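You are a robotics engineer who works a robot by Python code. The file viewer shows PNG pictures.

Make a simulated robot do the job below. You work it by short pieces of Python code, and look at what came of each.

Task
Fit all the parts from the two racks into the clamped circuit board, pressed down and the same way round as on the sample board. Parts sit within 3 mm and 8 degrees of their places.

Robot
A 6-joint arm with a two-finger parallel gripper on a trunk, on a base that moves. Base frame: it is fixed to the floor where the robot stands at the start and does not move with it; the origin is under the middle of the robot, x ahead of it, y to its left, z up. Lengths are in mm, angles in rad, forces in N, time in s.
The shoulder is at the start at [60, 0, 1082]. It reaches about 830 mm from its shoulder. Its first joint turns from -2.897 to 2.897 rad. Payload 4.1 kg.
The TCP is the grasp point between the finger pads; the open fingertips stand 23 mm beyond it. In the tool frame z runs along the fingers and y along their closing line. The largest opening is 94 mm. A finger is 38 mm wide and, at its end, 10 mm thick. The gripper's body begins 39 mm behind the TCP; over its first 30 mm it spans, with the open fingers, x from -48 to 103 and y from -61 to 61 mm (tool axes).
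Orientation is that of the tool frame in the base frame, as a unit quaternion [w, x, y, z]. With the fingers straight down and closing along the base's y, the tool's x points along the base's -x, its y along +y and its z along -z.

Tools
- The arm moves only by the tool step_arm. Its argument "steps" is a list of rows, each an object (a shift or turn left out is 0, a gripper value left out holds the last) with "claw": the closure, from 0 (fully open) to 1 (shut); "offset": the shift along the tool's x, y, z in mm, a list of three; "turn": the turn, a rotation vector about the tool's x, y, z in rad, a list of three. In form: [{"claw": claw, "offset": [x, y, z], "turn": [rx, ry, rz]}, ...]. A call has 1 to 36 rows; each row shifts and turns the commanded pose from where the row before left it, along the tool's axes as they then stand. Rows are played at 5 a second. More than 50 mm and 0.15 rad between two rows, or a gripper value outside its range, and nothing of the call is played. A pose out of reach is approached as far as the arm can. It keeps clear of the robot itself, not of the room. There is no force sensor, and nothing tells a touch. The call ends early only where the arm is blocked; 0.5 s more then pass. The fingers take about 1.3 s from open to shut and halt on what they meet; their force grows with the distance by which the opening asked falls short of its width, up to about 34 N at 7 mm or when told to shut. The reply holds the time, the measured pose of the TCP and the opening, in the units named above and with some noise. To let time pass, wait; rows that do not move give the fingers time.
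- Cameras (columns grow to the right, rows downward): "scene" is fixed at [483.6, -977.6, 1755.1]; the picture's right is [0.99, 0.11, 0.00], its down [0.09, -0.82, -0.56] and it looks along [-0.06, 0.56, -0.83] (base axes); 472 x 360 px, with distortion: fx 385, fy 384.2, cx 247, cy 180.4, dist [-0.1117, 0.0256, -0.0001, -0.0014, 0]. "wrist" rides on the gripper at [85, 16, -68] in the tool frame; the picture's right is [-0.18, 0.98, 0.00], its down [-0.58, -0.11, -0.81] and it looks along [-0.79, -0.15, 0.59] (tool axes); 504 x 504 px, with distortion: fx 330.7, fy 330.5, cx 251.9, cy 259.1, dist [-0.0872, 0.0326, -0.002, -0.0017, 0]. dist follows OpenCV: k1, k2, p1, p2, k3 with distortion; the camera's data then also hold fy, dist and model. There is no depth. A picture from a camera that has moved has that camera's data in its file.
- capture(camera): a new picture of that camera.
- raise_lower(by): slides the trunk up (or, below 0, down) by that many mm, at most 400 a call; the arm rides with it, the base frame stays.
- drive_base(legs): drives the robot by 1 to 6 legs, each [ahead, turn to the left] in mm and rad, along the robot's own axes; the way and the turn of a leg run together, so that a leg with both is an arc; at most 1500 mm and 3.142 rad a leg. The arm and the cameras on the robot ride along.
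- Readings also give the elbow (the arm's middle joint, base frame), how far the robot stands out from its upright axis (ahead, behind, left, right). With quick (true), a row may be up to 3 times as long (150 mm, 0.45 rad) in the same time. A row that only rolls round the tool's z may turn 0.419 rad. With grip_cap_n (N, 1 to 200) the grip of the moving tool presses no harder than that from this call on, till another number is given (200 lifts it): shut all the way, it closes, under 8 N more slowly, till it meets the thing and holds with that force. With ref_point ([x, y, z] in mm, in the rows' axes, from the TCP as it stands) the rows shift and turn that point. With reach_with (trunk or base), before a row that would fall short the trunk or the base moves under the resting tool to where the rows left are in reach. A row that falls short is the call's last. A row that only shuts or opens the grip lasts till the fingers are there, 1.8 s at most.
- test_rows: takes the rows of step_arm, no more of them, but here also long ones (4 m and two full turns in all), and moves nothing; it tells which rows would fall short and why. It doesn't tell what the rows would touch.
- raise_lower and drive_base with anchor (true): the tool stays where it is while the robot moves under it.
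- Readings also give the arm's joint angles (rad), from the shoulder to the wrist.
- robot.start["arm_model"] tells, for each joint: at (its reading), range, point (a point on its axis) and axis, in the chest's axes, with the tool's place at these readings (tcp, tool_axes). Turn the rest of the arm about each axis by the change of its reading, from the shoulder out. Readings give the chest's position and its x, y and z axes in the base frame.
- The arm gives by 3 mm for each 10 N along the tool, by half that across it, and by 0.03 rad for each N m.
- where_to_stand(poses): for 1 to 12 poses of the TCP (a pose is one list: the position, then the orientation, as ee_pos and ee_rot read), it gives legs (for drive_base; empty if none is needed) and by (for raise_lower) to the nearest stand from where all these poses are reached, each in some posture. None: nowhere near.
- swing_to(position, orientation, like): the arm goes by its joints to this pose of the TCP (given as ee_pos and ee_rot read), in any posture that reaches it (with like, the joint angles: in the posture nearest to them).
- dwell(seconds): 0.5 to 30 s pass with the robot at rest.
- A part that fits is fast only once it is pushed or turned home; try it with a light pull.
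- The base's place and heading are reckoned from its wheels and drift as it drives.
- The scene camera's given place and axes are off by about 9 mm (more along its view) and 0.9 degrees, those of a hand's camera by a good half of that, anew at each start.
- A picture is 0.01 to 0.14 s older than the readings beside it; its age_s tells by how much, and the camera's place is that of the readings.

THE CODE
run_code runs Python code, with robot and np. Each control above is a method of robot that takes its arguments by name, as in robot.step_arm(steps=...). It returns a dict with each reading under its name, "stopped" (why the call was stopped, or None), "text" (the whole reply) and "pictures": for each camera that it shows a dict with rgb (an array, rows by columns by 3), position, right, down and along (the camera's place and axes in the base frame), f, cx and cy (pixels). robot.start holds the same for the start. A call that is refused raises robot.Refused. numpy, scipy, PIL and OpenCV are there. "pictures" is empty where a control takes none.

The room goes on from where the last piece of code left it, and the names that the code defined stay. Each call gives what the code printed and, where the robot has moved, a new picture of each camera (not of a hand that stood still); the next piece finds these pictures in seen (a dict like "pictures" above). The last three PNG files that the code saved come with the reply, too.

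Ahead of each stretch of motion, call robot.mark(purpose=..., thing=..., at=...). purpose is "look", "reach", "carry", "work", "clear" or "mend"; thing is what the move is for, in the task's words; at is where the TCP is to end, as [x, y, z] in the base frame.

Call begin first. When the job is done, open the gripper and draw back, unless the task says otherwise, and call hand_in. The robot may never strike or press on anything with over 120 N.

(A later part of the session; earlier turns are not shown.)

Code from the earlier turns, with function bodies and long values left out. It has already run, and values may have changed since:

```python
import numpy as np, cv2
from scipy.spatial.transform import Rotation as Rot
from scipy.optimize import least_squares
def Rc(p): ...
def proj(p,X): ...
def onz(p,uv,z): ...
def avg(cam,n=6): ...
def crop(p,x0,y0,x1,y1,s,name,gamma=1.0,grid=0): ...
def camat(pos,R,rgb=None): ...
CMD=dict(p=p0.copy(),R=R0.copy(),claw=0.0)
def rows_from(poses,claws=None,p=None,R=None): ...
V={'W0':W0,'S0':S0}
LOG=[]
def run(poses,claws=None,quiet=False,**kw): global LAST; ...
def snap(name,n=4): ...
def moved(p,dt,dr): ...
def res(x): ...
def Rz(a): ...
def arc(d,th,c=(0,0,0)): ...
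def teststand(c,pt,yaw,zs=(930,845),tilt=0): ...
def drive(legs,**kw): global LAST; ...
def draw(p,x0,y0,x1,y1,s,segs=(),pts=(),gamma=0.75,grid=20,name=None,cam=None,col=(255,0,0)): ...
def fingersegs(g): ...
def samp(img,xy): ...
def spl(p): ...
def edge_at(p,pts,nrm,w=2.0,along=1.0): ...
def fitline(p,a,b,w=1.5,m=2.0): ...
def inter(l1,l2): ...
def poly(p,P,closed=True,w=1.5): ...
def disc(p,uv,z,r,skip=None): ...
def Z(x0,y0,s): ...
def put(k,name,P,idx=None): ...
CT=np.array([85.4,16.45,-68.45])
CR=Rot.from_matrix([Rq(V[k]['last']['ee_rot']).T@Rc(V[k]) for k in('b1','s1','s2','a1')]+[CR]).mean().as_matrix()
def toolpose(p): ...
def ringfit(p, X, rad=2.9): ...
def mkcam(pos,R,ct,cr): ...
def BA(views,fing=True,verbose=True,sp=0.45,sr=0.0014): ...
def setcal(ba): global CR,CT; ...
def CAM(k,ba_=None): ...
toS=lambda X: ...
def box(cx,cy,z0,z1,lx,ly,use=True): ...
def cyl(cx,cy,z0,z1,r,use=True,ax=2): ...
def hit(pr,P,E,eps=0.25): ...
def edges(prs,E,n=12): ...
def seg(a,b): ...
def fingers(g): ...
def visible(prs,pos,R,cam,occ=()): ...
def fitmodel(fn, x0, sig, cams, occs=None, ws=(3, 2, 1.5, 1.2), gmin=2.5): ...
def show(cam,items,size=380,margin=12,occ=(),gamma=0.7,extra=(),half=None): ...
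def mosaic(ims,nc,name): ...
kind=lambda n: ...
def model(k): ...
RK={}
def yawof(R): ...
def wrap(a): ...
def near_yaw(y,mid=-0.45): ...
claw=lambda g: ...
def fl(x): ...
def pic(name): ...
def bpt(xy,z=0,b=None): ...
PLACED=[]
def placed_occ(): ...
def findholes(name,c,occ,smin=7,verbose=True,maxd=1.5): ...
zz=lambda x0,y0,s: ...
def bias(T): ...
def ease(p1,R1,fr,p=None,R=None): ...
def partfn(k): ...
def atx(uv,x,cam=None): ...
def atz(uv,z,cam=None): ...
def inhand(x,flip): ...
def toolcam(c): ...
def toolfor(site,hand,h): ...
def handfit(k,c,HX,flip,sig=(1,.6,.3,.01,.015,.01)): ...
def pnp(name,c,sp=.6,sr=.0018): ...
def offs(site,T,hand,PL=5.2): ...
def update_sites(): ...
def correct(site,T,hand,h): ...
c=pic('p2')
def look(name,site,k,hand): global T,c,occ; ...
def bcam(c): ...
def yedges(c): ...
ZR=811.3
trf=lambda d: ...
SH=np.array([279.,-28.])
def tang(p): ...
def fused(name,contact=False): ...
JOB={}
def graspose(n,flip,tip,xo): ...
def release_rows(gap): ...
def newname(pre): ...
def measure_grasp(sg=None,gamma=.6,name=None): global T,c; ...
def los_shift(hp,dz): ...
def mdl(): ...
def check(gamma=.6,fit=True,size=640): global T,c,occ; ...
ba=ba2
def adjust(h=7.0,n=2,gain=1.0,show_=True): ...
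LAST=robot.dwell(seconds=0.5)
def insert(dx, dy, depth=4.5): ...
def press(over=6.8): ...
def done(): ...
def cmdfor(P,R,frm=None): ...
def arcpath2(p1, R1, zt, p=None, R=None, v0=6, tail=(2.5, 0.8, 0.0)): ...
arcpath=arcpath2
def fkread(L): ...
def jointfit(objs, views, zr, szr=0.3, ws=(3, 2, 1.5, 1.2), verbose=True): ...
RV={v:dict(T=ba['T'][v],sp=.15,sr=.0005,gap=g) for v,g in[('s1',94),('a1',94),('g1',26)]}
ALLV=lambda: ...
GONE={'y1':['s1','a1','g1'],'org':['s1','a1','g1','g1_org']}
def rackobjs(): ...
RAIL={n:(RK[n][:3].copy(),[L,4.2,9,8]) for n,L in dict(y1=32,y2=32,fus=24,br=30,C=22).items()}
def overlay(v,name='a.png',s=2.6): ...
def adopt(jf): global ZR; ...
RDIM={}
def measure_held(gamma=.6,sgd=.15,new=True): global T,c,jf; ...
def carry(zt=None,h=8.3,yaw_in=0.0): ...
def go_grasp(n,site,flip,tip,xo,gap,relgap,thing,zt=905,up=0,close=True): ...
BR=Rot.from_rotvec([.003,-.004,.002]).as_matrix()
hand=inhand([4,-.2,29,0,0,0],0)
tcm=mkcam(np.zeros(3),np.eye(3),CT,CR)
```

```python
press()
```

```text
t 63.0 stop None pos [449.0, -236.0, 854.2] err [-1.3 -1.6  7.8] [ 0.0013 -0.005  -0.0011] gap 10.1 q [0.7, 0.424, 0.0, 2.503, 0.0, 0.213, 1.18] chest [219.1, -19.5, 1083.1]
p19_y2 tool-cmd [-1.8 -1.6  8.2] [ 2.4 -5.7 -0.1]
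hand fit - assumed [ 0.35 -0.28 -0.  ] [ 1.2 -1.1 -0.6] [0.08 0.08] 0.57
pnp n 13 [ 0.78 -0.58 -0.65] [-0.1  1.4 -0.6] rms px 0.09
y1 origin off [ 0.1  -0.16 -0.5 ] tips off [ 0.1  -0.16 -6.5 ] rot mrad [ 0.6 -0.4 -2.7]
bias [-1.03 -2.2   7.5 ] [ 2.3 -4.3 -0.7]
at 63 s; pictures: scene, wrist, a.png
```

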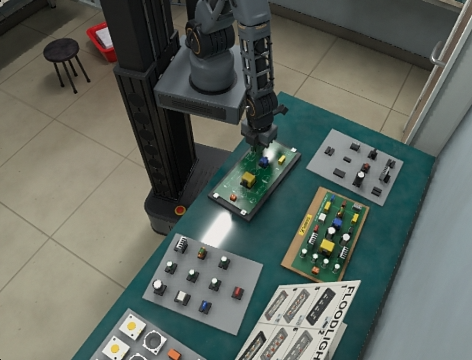

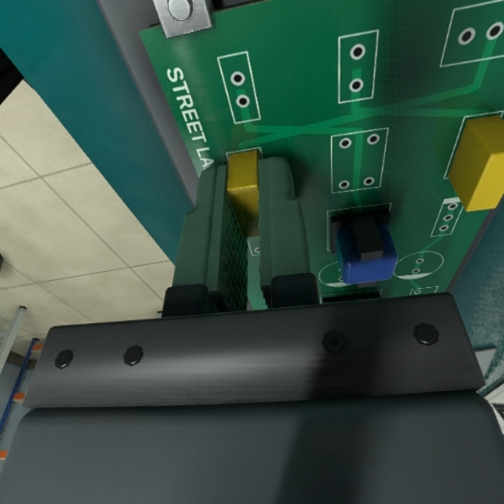

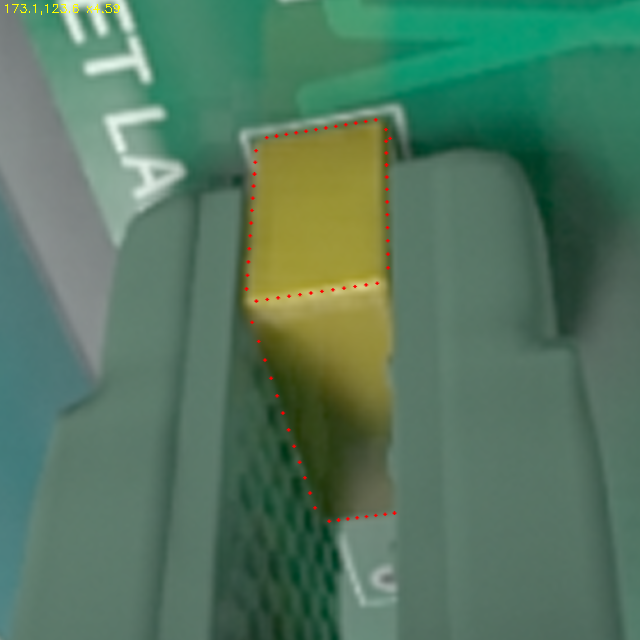

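```python
done()
def cmdfor(P,R,frm=None):
    r=np.linalg.norm(P[:2]-SH); d=(P[:2]-SH)/r
    b=np.r_[np.array([0,-2.25])+d*np.interp(r,[270,330,400,500,620],[-1.1,-.7,-.3,.4,.3]),np.interp(r,[270,400,500,620],[1.5,1.3,2.6,3.5])]
    return P-b,BR.T@R
r=go_grasp('fus','fus',0,4.5,6,22,17,'brown fuse',zt=890)
measure_held(sgd=.2)
```

```text
placed ['y2', 'org', 'tr', 'blu', 'y1']
18 rows
t 67.4 stop None pos [783.8, -255.3, 838.4] err [-0.3 -2.   2.3] [0.007  0.0009 0.0054] gap 8.0 q [0.239, 1.005, 0.0, 1.316, 0.0, 0.826, 1.592] chest [219.2, -18.5, 1082.7]
h20_fus tool-cmd [-0.1 -1.7  2.7] [6.4 0.9 4.3]
ZR 811.65 tool-cmd [-0.06 -1.76  2.92] read corr [ 0.01 -0.02  0.22] ['grey', 'br', 'hs', 'Ry1', 'Ry2', 'Rbr', 'RC', 'Rorg'] gap 8.0
before closing [ 5.58  0.79 27.39] [-6.6 -0.2  3.1]
held [ 5.59 -0.   27.39] [ 0.5 -0.4 -2.4] dims [16.93  8.41 12.47] [0.14 0.12] 0.42
at 67 s; pictures: scene, wrist, a.png
```

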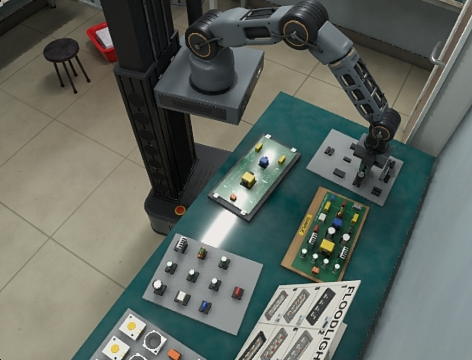

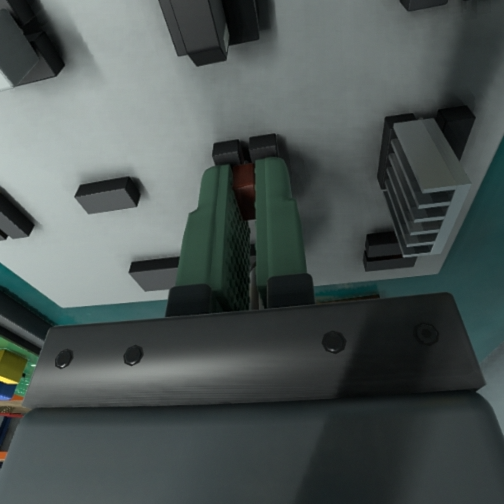

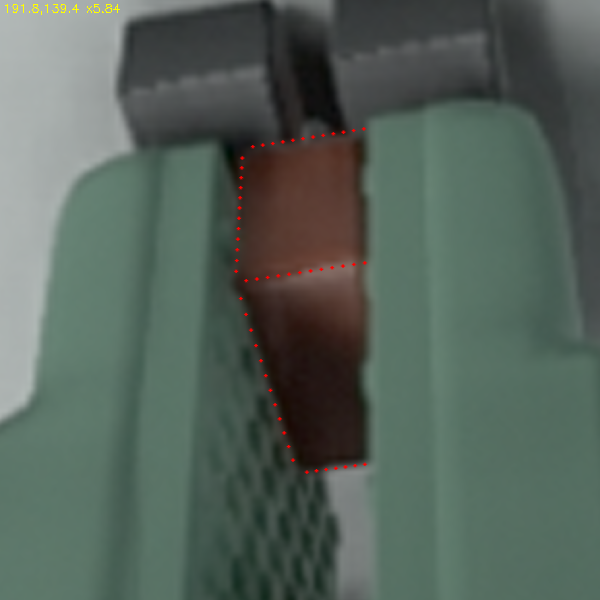

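```python
print(atz((245.2,159.8),33.39,tcm))
JOB['hp']=los_shift(JOB['hp'],-0.15); JOB['hp'][1]=-0.15
carry(zt=895)
```

```text
[10.91192503 -0.49394836 33.39      ]
14 rows
t 70.5 stop None pos [500.5, -227.5, 857.9] err [-0.5 -3.1  1.3] [-0.0014 -0.0087  0.0034] gap 7.7 q [0.546, 0.443, 0.0, 2.416, -0.002, 0.278, 1.333] chest [219.2, -18.6, 1082.7]
p21_fus tool-cmd [-0.7 -2.3  1.3] [-0.9 -8.   3.5]
hand fit - assumed [-0.07  0.17  0.01] [ 0.8 -0.2 -1.4] [0.09 0.08] 0.5
pnp n 7 [ 0.08 -0.14  0.36] [-0.1  0.3 -0.7] rms px 0.04
fus origin off [0.69 0.59 8.49] tips off [0.7  0.62 2.49] rot mrad [ 5.2 -1.7  0.8]
bias [-0.59 -2.41  1.66] [-1.  -7.8  2.9]
at 70 s; pictures: scene, wrist, a.png
```

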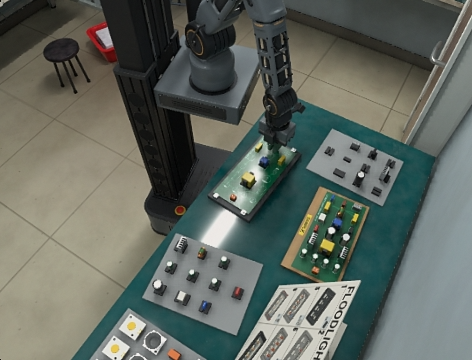

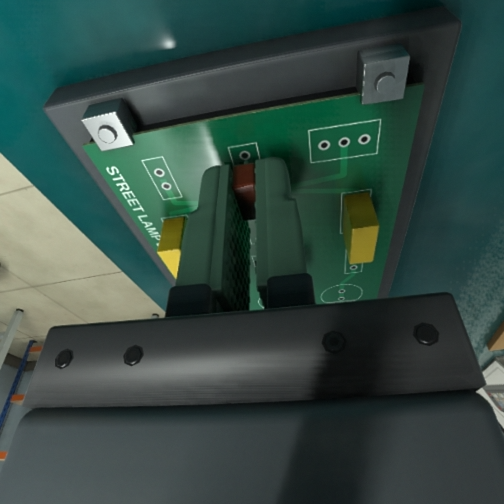

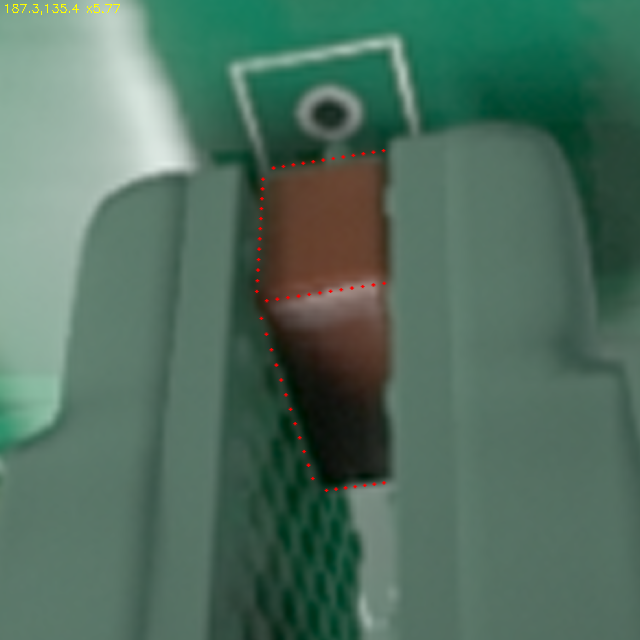

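```python
insert(-0.55,-0.38)
```

```text
t 71.7 stop None pos [500.1, -226.5, 854.2] err [-0.8 -2.8  4.6] [-0.0014 -0.0087  0.0017] gap 7.7 q [0.545, 0.459, 0.0, 2.414, 0.002, 0.262, 1.333] chest [219.0, -18.5, 1082.8]
p22_fus tool-cmd [-0.6 -2.2  4.2] [-0.7 -9.8  1.6]
hand fit - assumed [0.08 0.18 0.  ] [ 0.9  0.  -1.6] [0.1  0.08] 0.53
pnp n 5 [ 0.13  0.21 -0.08] [0.3 0.6 0.8] rms px 0.03
fus origin off [-0.27  0.12  4.01] tips off [-0.27  0.16 -1.99] rot mrad [ 6.3 -0.5  0.3]
bias [-0.51 -2.03  4.16] [-0.4 -9.3  2.4]
at 72 s; pictures: scene, wrist, a.png
```

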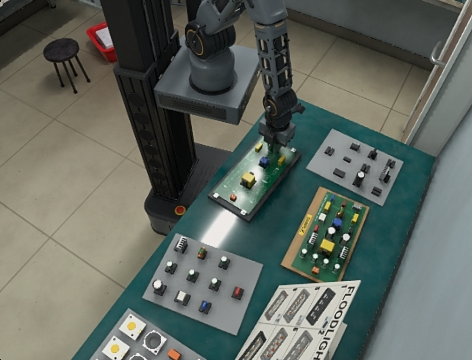

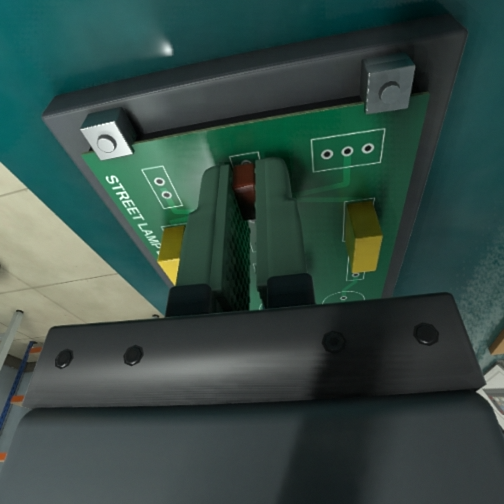

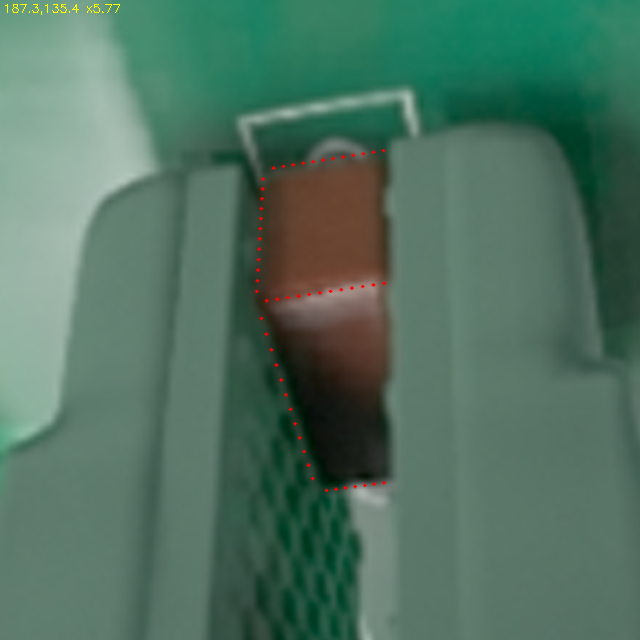

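```python
press()
```

```text
t 72.4 stop None pos [500.6, -225.5, 849.8] err [-0.3 -1.8  8. ] [ 0.0003 -0.0077  0.0016] gap 7.7 q [0.545, 0.476, 0.0, 2.41, 0.009, 0.248, 1.326] chest [219.8, -17.5, 1081.6]
p23_fus tool-cmd [-0.1 -1.9  8. ] [ 1.2 -8.8  1.7]
hand fit - assumed [ 0.25  0.2  -0.01] [ 0.9  0.8 -1.3] [0.11 0.08] 0.6
pnp n 5 [-0.38 -0.18 -0.2 ] [-0.3 -0.4 -0.6] rms px 0.02
fus origin off [-0.24  0.15 -0.15] tips off [-0.24  0.18 -6.15] rot mrad [ 5.6  0.6 -1. ]
bias [-0.51 -2.1   7.85] [ 0.9 -9.2  1. ]
at 72 s; pictures: scene, wrist, a.png
```

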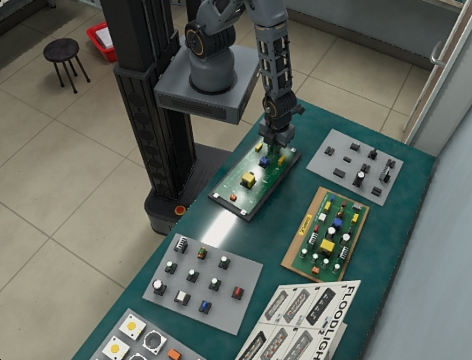

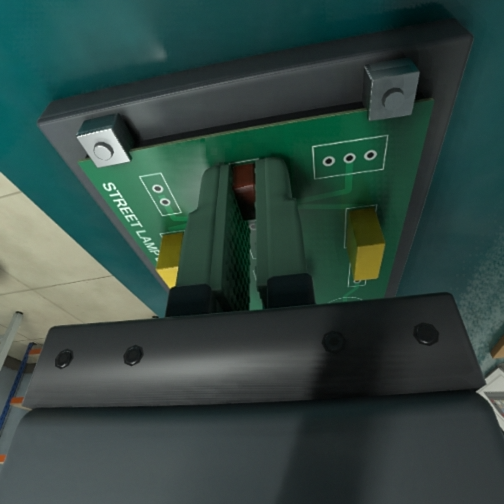

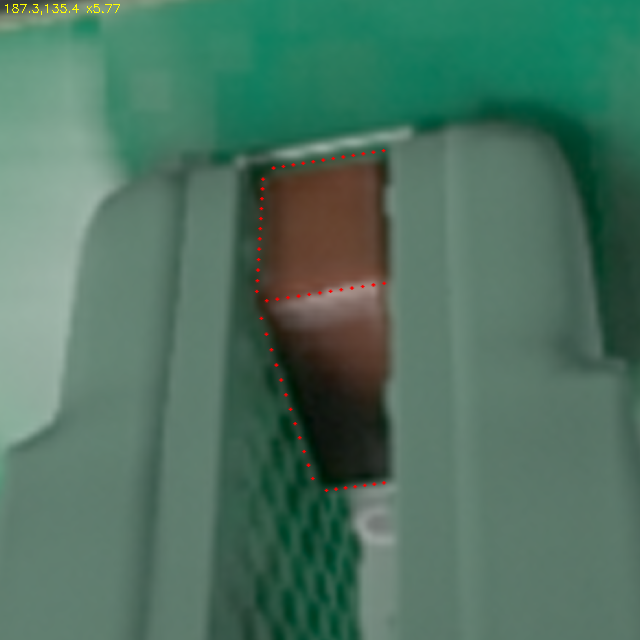

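```python
done()
r=go_grasp('grey','grey',0,6.5,5,36,15,'grey terminal block',zt=890)
measure_held(sgd=.25)
```

```text
placed ['y2', 'org', 'tr', 'blu', 'y1', 'fus']
16 rows
t 76.5 stop None pos [754.8, -171.8, 841.3] err [-0.2 -2.   2.7] [-0.0003  0.001  -0.001 ] gap 22.3 q [0.106, 0.855, 0.0, 1.614, -0.009, 0.675, 1.707] chest [220.4, -19.6, 1082.8]
h24_grey tool-cmd [-0.4 -1.5  2.8] [ 0.2  1.1 -0.2]
ZR 811.63 tool-cmd [ 0.13 -1.67  3.31] read corr [ 0.5  -0.19  0.49] ['br', 'hs', 'Ry1', 'Rfus', 'Rbr'] gap 22.3
before closing [ 4.63  0.57 30.23] [-3.8  5.4 -2.6]
held [ 5.11 -0.75 30.24] [-0.4  5.2  2.1] dims [12.36 22.84 16.46] [0.12 0.13] 0.52
at 77 s; pictures: scene, wrist, a.png
```

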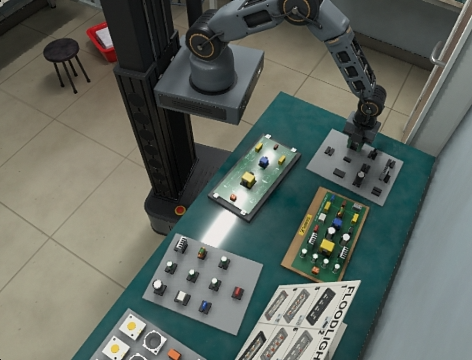

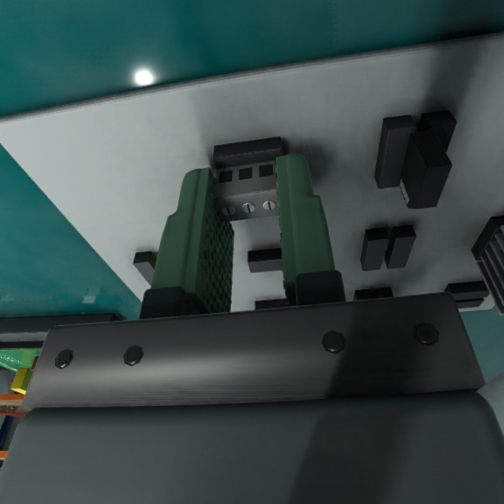

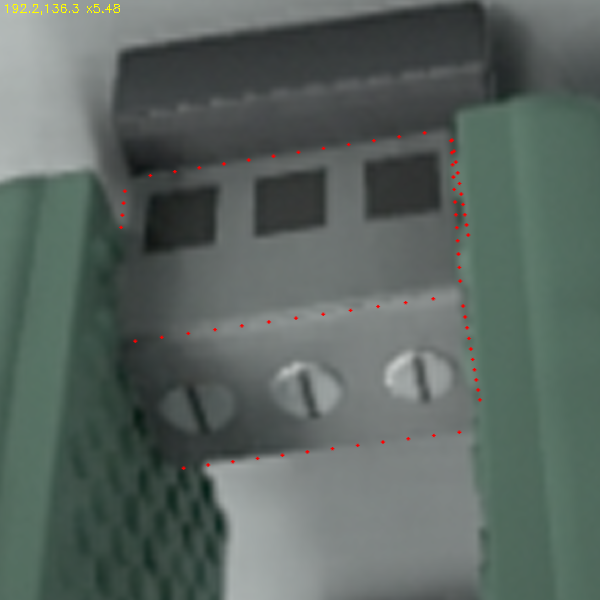

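```python
t=toolcam(c); q=zz(192.2,136.3,5.48); zt=30.2-17.2
print([onz(t,disc(t,u,zt,2.3)[0],zt)[0].round(2) for u in q((197,406),(306,389),(419,375))])
print([atx(poly(t,q(*P)).mean(0),11.3,t).round(2) for P in[((149,196),(219,185),(215,243),(145,253)),((256,179),(326,169),(326,227),(254,237)),((365,162),(438,152),(440,209),(366,219))]])
mosaic([draw(V['h24_grey'],365,105,470,215,5,gamma=.5)[:520,:520],draw(V['h16_y2'],55,148,160,255,5,gamma=.5)[:520,:520]],2,'b.png')
JOB['hp']=los_shift(JOB['hp'],-0.15); JOB['hp'][1]=-0.2
carry(zt=895)
```

```text
[array([ 5.24, -7.73, 13.  ]), array([ 5.44, -0.49, 13.  ]), array([ 5.33,  7.04, 13.  ])]
[array([11.3 , -7.94, 24.96]), array([11.3 , -0.36, 24.97]), array([11.3 ,  7.25, 24.93])]
12 rows
t 79.2 stop None pos [536.4, -239.8, 861.2] err [-0.2 -1.8  1.6] [ 0.0029 -0.0024  0.0044] gap 22.3 q [0.503, 0.49, 0.0, 2.288, -0.012, 0.365, 1.386] chest [220.4, -19.7, 1082.8]
p25_grey tool-cmd [-0.5 -1.6  1.5] [ 5.  -2.6  6. ]
hand fit - assumed [ 0.03 -0.59  0.  ] [-1.  -0.7  1.4] [0.08 0.07] 0.46
pnp n 2 [-0.2  -0.36  0.34] [-0.   0.3  0.3] rms px 0.01
grey origin off [ 0.18 -0.15  8.71] tips off [ 0.17 -0.17  2.71] rot mrad [-2.4  1.   4.3]
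bias [-0.68 -1.97  1.81] [ 5.  -2.4  6.3]
at 79 s; pictures: scene, wrist, b.png, a.png
```

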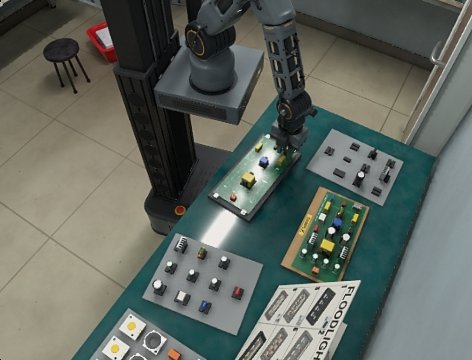

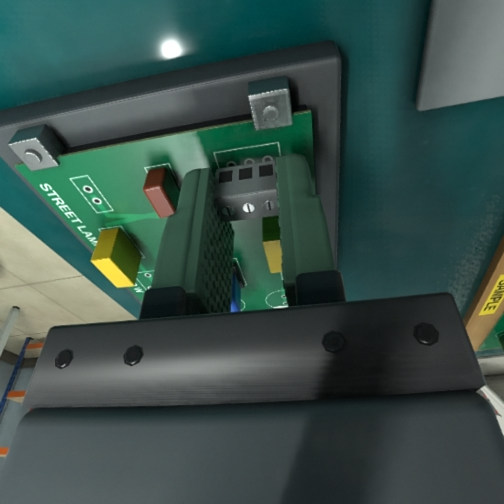

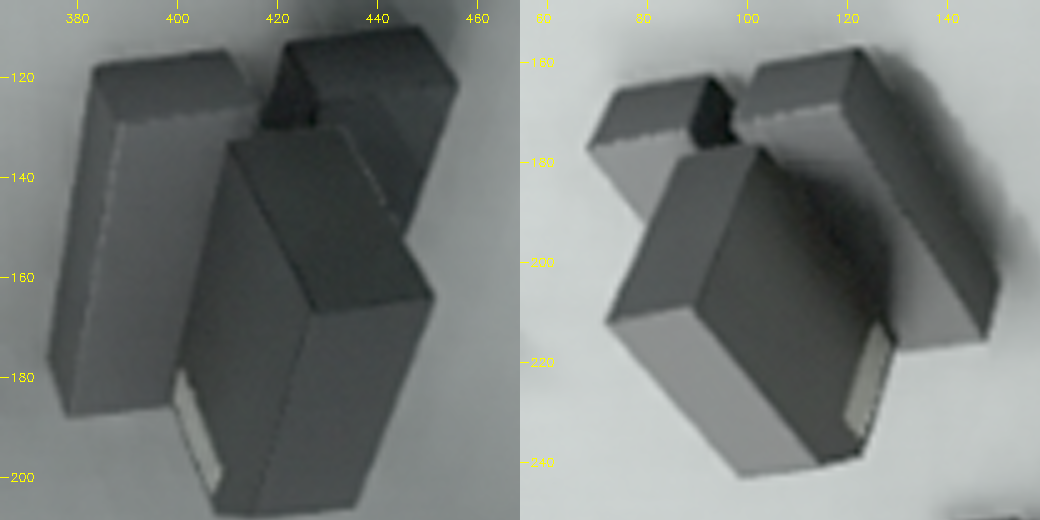

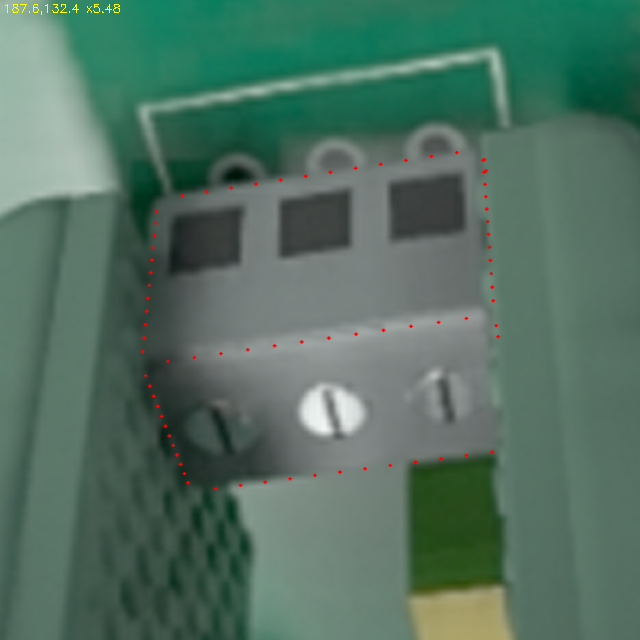

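```python
def ringsegs(names,r=2.25):
    S=[]; th=np.linspace(0,2*np.pi,25)
    for n in names:
        P=[bpt(ba['holes'][n]+r*np.array([np.cos(a),np.sin(a)])) for a in th]; S+=list(zip(P[:-1],P[1:]))
    return S
sz=ba['size']/2; S=ringsegs(['grey.0','grey.1','grey.2'])+[(bpt((-sz[0],0)),bpt((-sz[0],sz[1]))),(bpt((-sz[0],sz[1])),bpt((-100,sz[1])))]
draw(c,205,100,325,185,10,segs=S,name='a.png',grid=10)
```

```text
at 79 s; pictures: a.png
```

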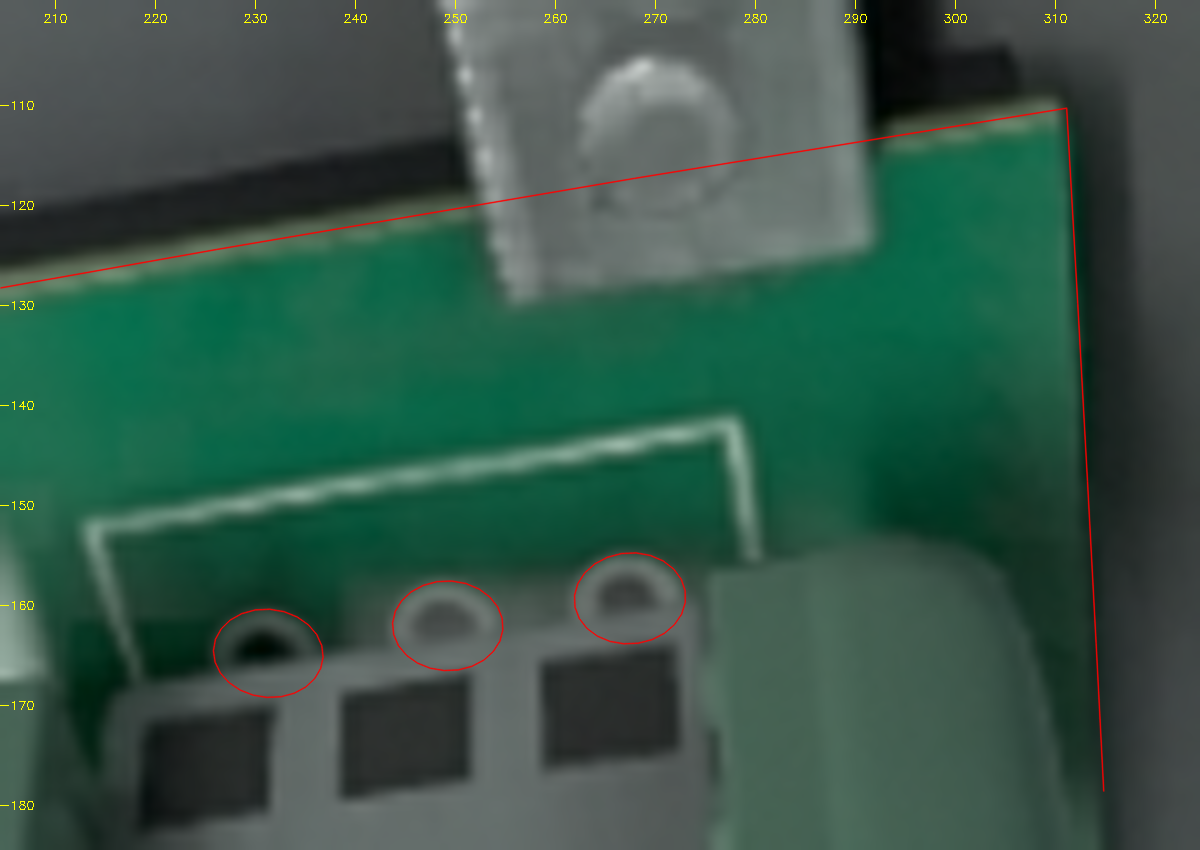

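```python
insert(0,0.05)
```

```text
t 80.1 stop None pos [536.5, -240.0, 854.5] err [-0.1 -2.   2.2] [ 0.0029 -0.0024  0.0044] gap 22.3 q [0.503, 0.511, 0.0, 2.285, -0.012, 0.347, 1.384] chest [220.4, -19.7, 1082.8]
p26_grey tool-cmd [-0.2 -1.9  3.3] [ 4.3 -3.1  5.5]
hand fit - assumed [ 0.05 -0.56  0.  ] [-0.5 -0.8  1.2] [0.08 0.07] 0.48
pnp n 2 [ 0.02 -0.35  0.06] [-0.1  0.   0.2] rms px 0.02
grey origin off [0.24 0.5  3.03] tips off [ 0.24  0.49 -2.97] rot mrad [-1.4  0.7  3.7]
bias [-0.2  -2.29  3.34] [ 4.3 -3.1  5.7]
at 80 s; pictures: scene, wrist, a.png
```

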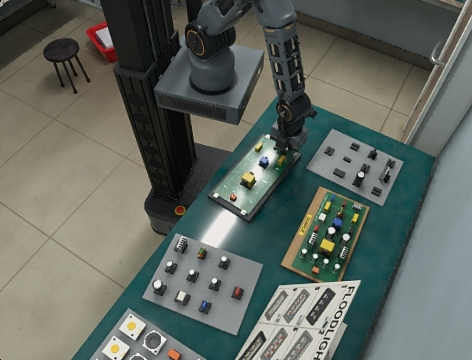

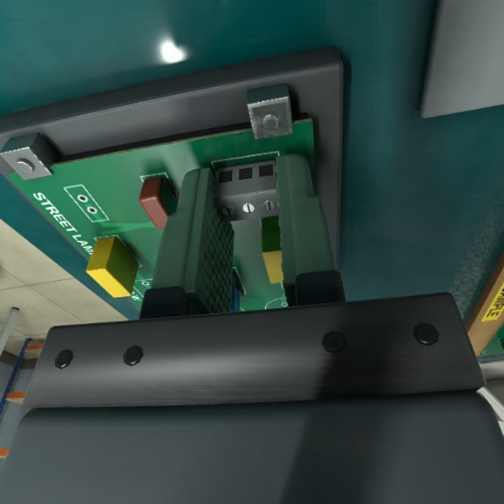

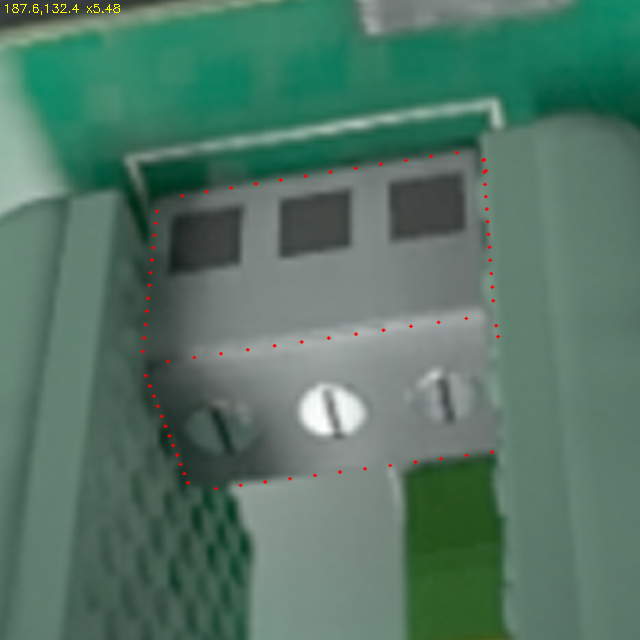

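```python
press()
```

```text
t 80.7 stop None pos [536.7, -241.8, 853.0] err [ 0.1 -3.8  8.3] [ 0.0029 -0.0024  0.0044] gap 22.3 q [0.503, 0.522, 0.0, 2.281, -0.01, 0.34, 1.381] chest [219.9, -18.9, 1082.2]
p27_grey tool-cmd [-0.3 -2.6  8. ] [ 4.6 -3.1  5.5]
hand fit - assumed [ 1.08 -0.58 -0.  ] [0.3 2.7 1.3] [0.09 0.06] 0.54
pnp n 2 [-0.23  0.43  0.11] [ 0.2  0.1 -0.2] rms px 0.01
grey origin off [0.32 0.14 0.13] tips off [ 0.31  0.13 -5.87] rot mrad [-1.8  1.   3.3]
bias [-0.55 -2.2   8.13] [ 4.8 -2.9  5.3]
at 81 s; pictures: scene, wrist, a.png
```

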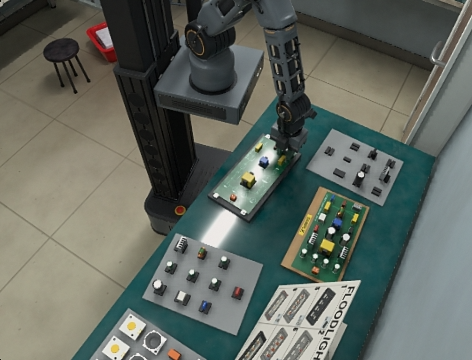

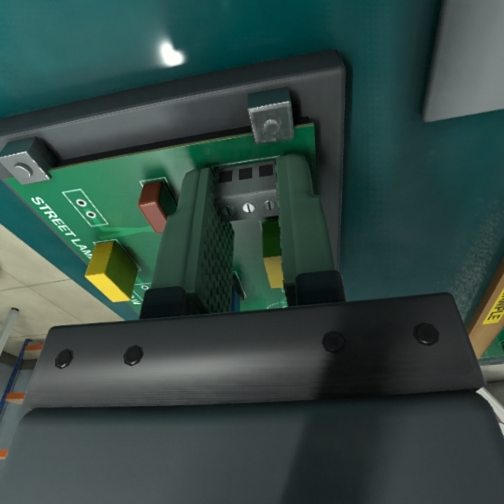

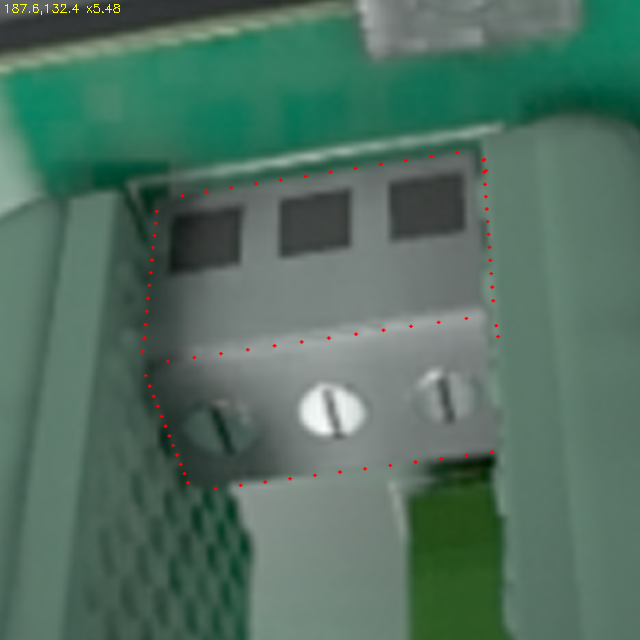

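```python
done()
r=go_grasp('br','br',1,5.5,3,21,28.5,'bridge rectifier',zt=892)
measure_held(sgd=.15,gamma=.45)
```

```text
placed ['y2', 'org', 'tr', 'blu', 'y1', 'fus', 'grey']
16 rows
t 84.4 stop None pos [814.4, -198.0, 844.5] err [ 2.5 -3.4  7.4] [-0.0039 -0.0155  0.0003] gap 22.9 q [0.122, 1.007, 0.0, 1.288, -0.003, 0.834, 1.714] chest [220.0, -19.3, 1081.9]
h28_br tool-cmd [ 2.5 -2.6  8. ] [ -2.6 -15.9  -0.8]
ZR 811.59 tool-cmd [ 2.08 -2.74  8.68] read corr [-0.37 -0.17  0.7 ] ['hs', 'Ry1', 'Ry2', 'Rfus'] gap 22.9
before closing [ 2.62 -2.13 34.15] [11.5  0.3 -2.5]
held [ 2.67 -0.44 34.15] [ 0.1  0.4 -0.6] dims [24.02  7.55 19.21  5.51] [0.45 0.13] 0.5
at 84 s; pictures: scene, wrist, a.png
```

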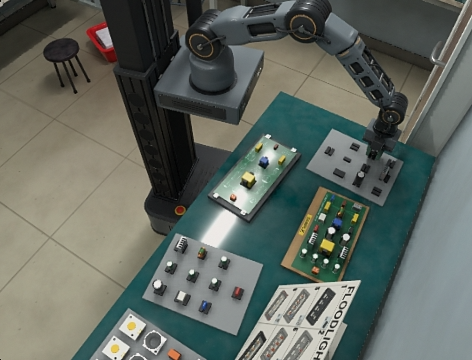

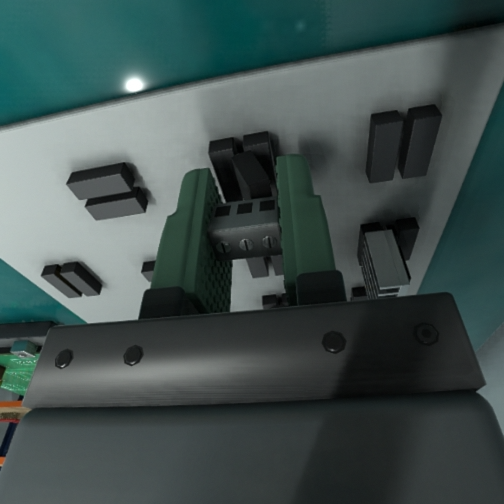

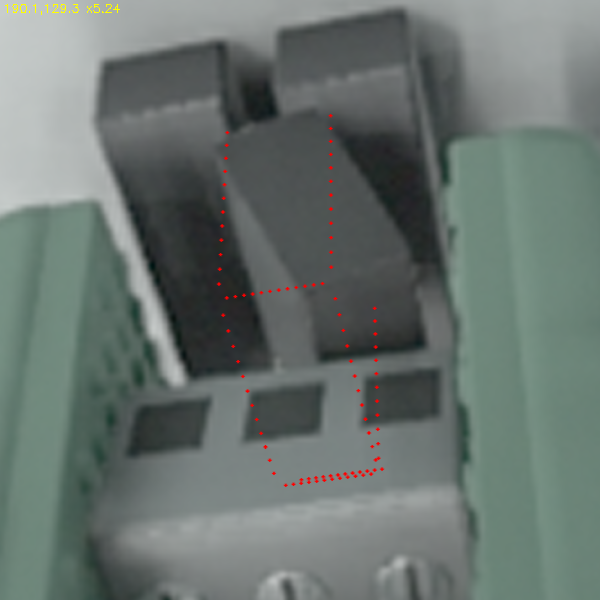

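```python
print(LAST['text'])
for L in LOG[-2:]: print(L['r']['t'],L['r']['finger_gap'])
t=toolcam(c); q=zz(190.1,129.3,5.24)
draw(c,195,125,300,265,8,name='a.png',gamma=.45,grid=10)
Sn=avg('scene',2); crop(Sn,225,125,385,205,8,'b.png',gamma=.8)
```

```text
t: 84.4
ee_pos: [814.4, -198.0, 844.5]
ee_rot: [0.006, 0.845, 0.535, 0.003]
finger_gap: 22.9
joint angles: [0.122, 1.007, 0.0, 1.288, -0.003, 0.834, 1.714]
elbow: [549.3, -114.3, 1218.4]
joints allow a turn about the tool's z of: [1.222, -4.712]
trunk travel left (down, up): [-512.0, 78.0]
robot x, y, heading: [218.4, -17.2, -0.184]
stands out: [678.0, 255.0, 268.0, 268.0]
chest position: [220.0, -19.3, 1081.9]
chest axes: [[0.9838, -0.1792, 0.0006], [0.1792, 0.9838, 0.0], [-0.0006, 0.0001, 1.0]]
80.7 22.3
84.4 22.9
at 84 s; pictures: a.png, b.png
```

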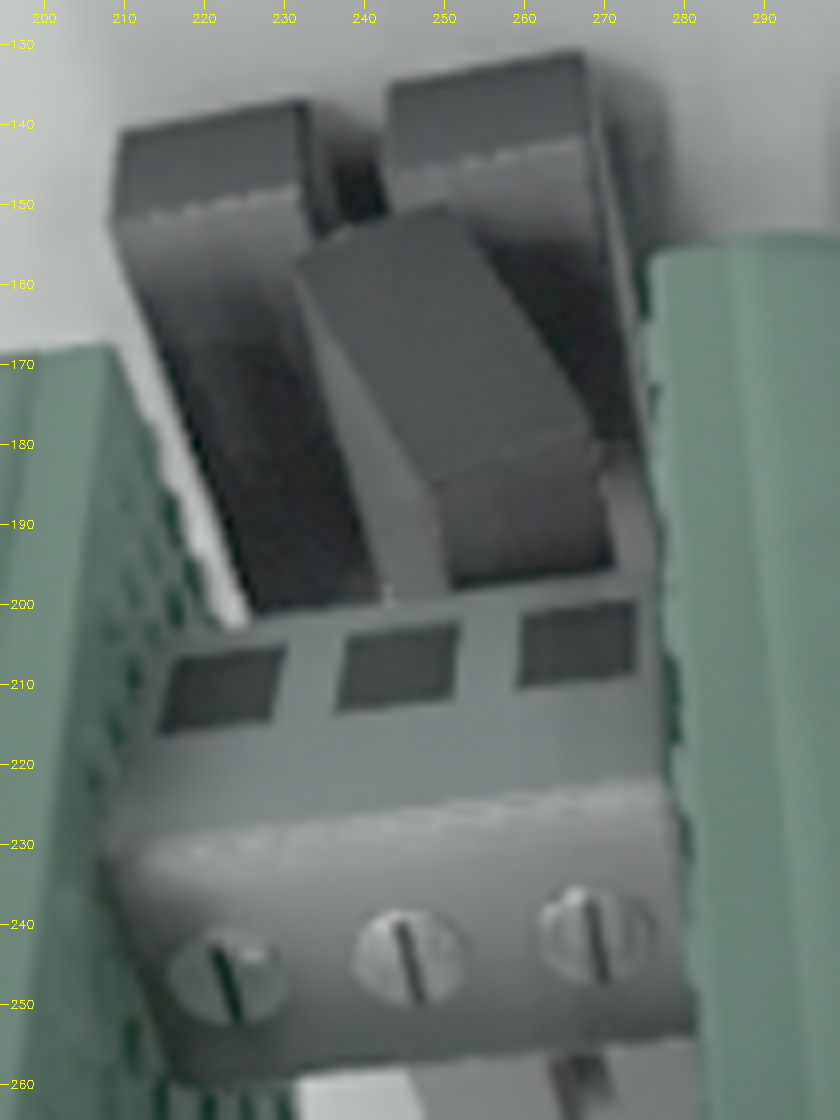

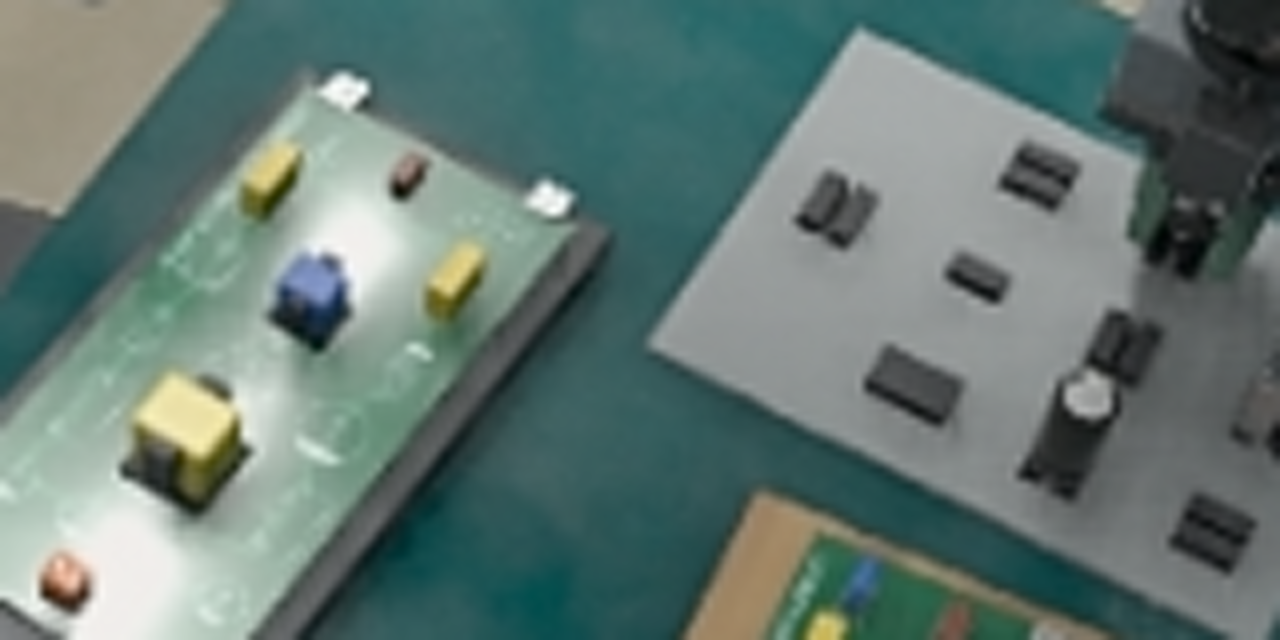

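```python
for uv in[(231.5,158),(250,150),(269,177.5),(248.5,185)]: print(atx(uv,14.6,t).round(1),end=' ')
print()
# landmarks of the grey terminal in its own frame, from the earlier grip
tg=mkcam(np.zeros(3),np.eye(3),CT,CR); tg['rgb']=V['h24_grey']['rgb']; tg['spl']=spl(V['h24_grey']); q=zz(192.2,136.3,5.48)
hp0,hR0=inhand([5.3,-.38,30.1,0,.005,0],0); LM=[]
for P in[((149,196),(219,185),(215,243),(145,253)),((256,179),(326,169),(326,227),(254,237)),((365,162),(438,152),(440,209),(366,219))]:
    for uv in poly(tg,q(*P)): LM.append((atx(uv,11.6,tg)-hp0)@hR0)
LM=np.array(LM); print(LM.round(2))
SC=np.array([[0,-7.5,17.1],[0,0,17.1],[0,7.5,17.1]])
z8=Z(195,125,8)
U=np.vstack([poly(t,z8(*P)) for P in[((172,660),(286,645),(271,721),(158,736)),((346,636),(460,622),(451,697),(335,712)),((523,614),(636,600),(636,675),(516,688))]])
US=np.array(z8((228,977),(411,956),(596,935)))
def greyfit(t,U,US,x0):
    def res(x):
        hp,hR=inhand(x,0); return np.r_[(proj(t,hp+LM@hR.T)-U).ravel(),(proj(t,hp+SC@hR.T)-US).ravel(),x[3]*30,x[5]*30]
    f=least_squares(res,x0,x_scale=[1,1,1,.02,.02,.02]); print(f.x.round(3),np.sqrt(np.mean(f.fun**2)).round(2),np.sqrt(np.diag(np.linalg.inv(f.jac.T@f.jac))).round(3)*.2); return f.x
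xg=greyfit(t,U,US,[5,0,12,0,0,0])
```

```text
[14.6 -4.9 30.8] [14.6  2.1 33.9] [14.6  8.8 16.7] [14.6  1.7 14.4] 
[[ -6.31 -10.03   2.29]
 [ -6.31  -4.95   2.33]
 [ -6.34  -4.98   8.57]
 [ -6.34  -9.91   8.54]
 [ -6.31  -2.44   2.38]
 [ -6.31   2.54   2.37]
 [ -6.34   2.53   8.45]
 [ -6.34  -2.32   8.5 ]
 [ -6.31   5.13   2.32]
 [ -6.31  10.27   2.36]
 [ -6.34  10.15   8.66]
 [ -6.34   5.12   8.51]]
[ 4.234 -0.421 10.638  0.    -0.235  0.005] 0.19 [0.1738 0.0626 0.2058 0.003  0.0058 0.0038]
at 84 s; pictures: none, as the robot has not moved
```

```python
PLACED.remove('grey'); JB=dict(JOB); del RV[JB['hname']]; GONE.pop('br')
RAIL['grey']=(RK['grey'][:3]+[0,0,np.pi/2],[31,4.1,9.55,7.9])
hand=inhand(xg,0); Rg=Rz(RK['grey'][2])@hand[1].T; Pg=np.r_[RK['grey'][:2],ZR+28]-Rg@hand[0]; Pc,Rc_=cmdfor(Pg,Rg)
p_=CMD['p'].copy(); R=CMD['R']; ey=R[:,1]
ps=[(p_+[0,0,4]-1.0*ey,R),(p_+[0,0,6]-2.5*ey,R),(p_+[0,0,10]-2.5*ey,R)]
path=arcpath(Pc,Rc_,878,p=ps[-1][0],R=R,v0=5); print(np.array([q for q,_ in path]).round().tolist())
print(robot.test_rows(steps=rows_from(ps+path))['text'])
robot.mark(purpose='mend',thing='grey terminal block',at=fl(Pg-[0,0,12]))
r=run(ps+path)
c=pic('m1'); draw(c,150,60,480,290,4,name='a.png',gamma=.5,grid=20)
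```

```text
[[810.0, -193.0, 858.0], [800.0, -190.0, 876.0], [775.0, -180.0, 878.0], [757.0, -172.0, 870.0], [755.0, -171.0, 856.0], [755.0, -171.0, 849.0], [755.0, -171.0, 847.0], [755.0, -171.0, 846.0]]
every row is in reach
t 86.8 stop None pos [753.8, -174.8, 849.4] err [-1.  -3.4  3. ] [ 0.0042 -0.0055  0.0026] gap 22.9 q [0.197, 0.838, 0.0, 1.637, 0.377, 0.691, 1.309] chest [220.5, -19.0, 1081.7]
m1 tool-cmd [-1.2 -2.3  3.6] [ 4.4 -5.9  1.6]
at 87 s; pictures: scene, wrist, a.png
```

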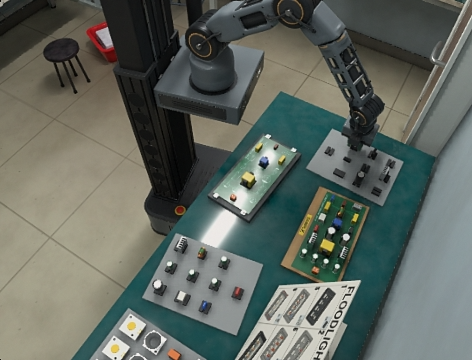

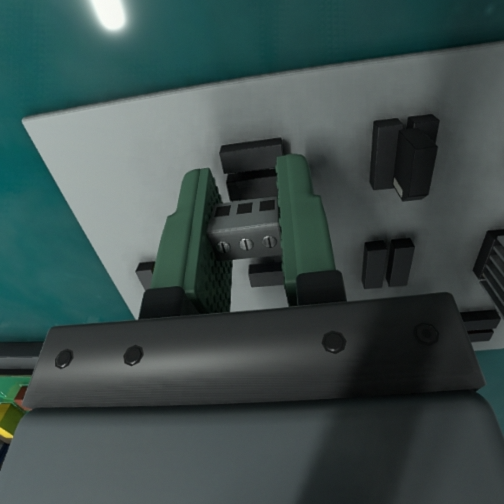

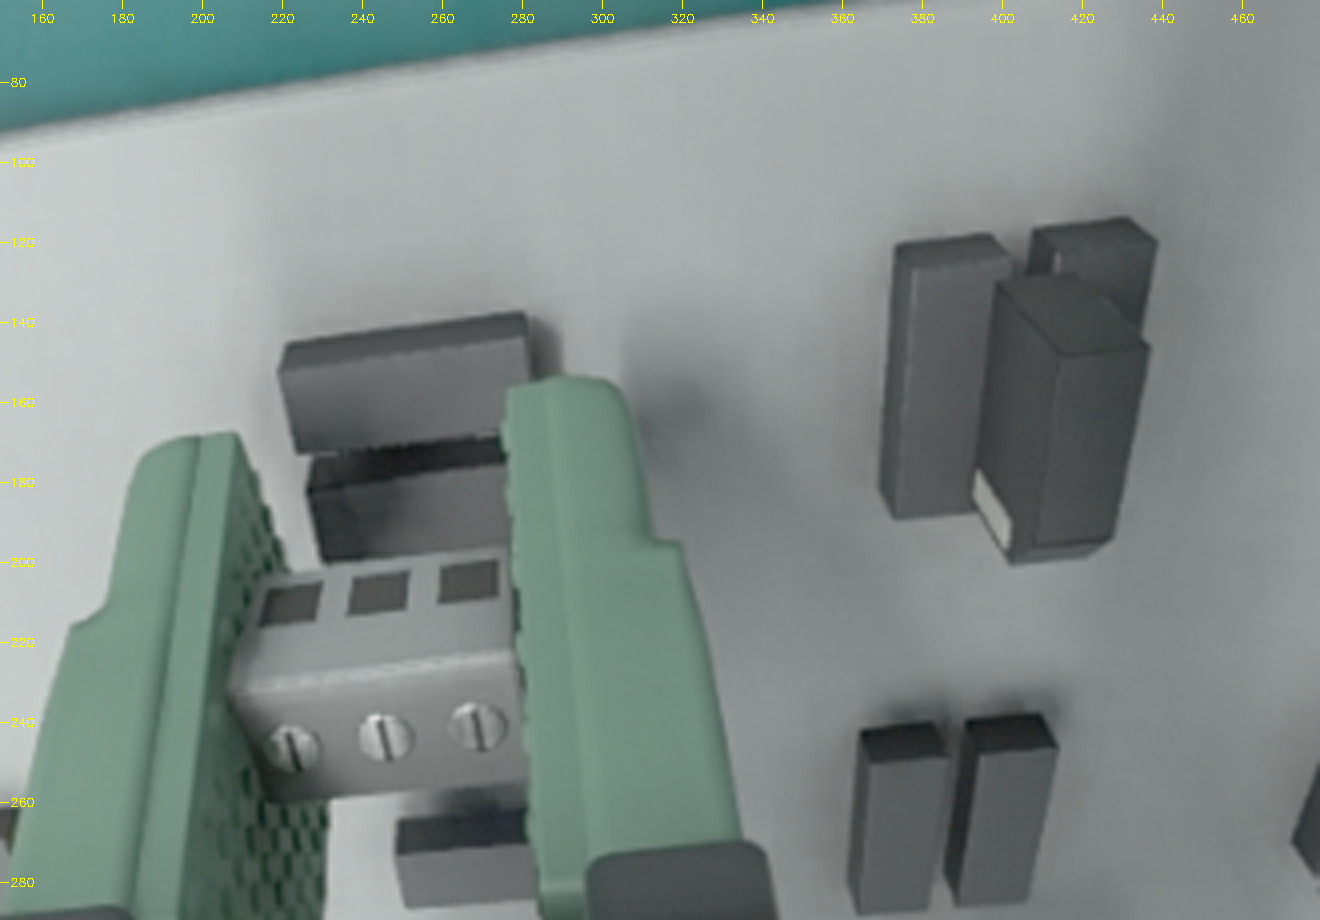

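```python
GONE['br']=list(RV); RK['br2']=RK['br'].copy(); RDIM['br2']=RDIM['br']
RV['h28_br']=dict(T=toolpose(V['h28_br']),sp=.5,sr=.0012,gap=24.4); RV['m1']=dict(T=toolpose(V['m1']),sp=.5,sr=.0012,gap=24.4); GONE['br2']=['m1']
RAIL['grey']=(RAIL['grey'][0],[26,4.1,9.55,7.9])
def rackobjs_m():
    O=rackobjs(); O['Rbr']['views']=set(RV)-{'h28_br'}; return O
jf=jointfit(rackobjs_m(),RV,ZR,.3,ws=(4,2.5,1.5,1.2),verbose=False); adopt(jf); T=jf['T']['m1']
print(ZR,T[0]-RV['m1']['T'][0],[m[1] for m in jf['M'] if m[0]=='m1']); print('rail',jf['ob']['Rgrey'].round(2),'grey was',RK['grey'].round(3)); print('br',RK['br'].round(3),RK['br2'].round(3))
t=toolcam(c); U=np.vstack([poly(t,proj(t,inhand(xg,0)[0]+LM[4*i:4*i+4]@inhand(xg,0)[1].T)) for i in range(3)])
hp,hR=inhand(xg,0); tt=dict(t); M=hR.T@Rc(t); tt['position']=(t['position']-hp)@hR; tt['right'],tt['down'],tt['along']=M.T
US=np.array([disc(tt,proj(tt,s_)[0],17.1,2.3)[0] for s_ in SC]); xg=greyfit(t,U,US,xg)
fn=lambda x:([box(0,0,0,16.6,12.5,22.8)],)+inhand(x,0); x,sd,e=fitmodel(fn,xg,[.5,.1,.5,.005,.03,.005],[t],[[(fingers(26),np.zeros(3),np.eye(3))]]); print(x.round(3),sd.round(3))
def slotoff(T,xg):
    hp,hR=inhand(xg,0); rx=RAIL['grey'][0]; Rr=Rz(rx[2]-np.pi/2); P=T[0]+T[1]@hp; o=(P-np.r_[rx[:2],ZR])@Rr; print('over slot',o.round(2),(Rot.from_matrix(Rr.T@T[1]@hR).as_rotvec()*1e3).round(1))
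    tips=[(T[0]+T[1]@np.array([x_,y_,23.])-np.r_[rx[:2],ZR])@Rr for x_ in(-19,19) for y_ in(-12,12)]; print(np.round(tips,1).tolist()); return o,Rr
slotoff(T,xg); overlay('m1')
```

```text
811.564310140817 [ 0.17101778 -0.63959264  0.26071537] ['hs', 'br2', 'Ry1', 'Rfus', 'Rbr', 'Rgrey']
rail [ 757.4  -167.49   -0.44   25.41    3.68    9.77    7.69] grey was [ 757.423 -167.485   -1.988]
br [ 813.515 -194.097    1.131] [ 813.579 -194.825    1.124]
[ 4.575 -0.307 10.289 -0.008 -0.237 -0.   ] 0.19 [0.1726 0.0626 0.204  0.003  0.0058 0.0036]
[ 4.22  -0.328 10.537 -0.009 -0.26   0.002] [0.208 0.069 0.207 0.004 0.006 0.004]
over slot [ 0.92 -0.87 29.72] [10.2  0.1 28.9]
[[21.2, -11.9, 11.8], [20.5, 12.1, 11.9], [-15.7, -13.0, 20.7], [-16.4, 11.0, 20.8]]
at 87 s; pictures: a.png
```

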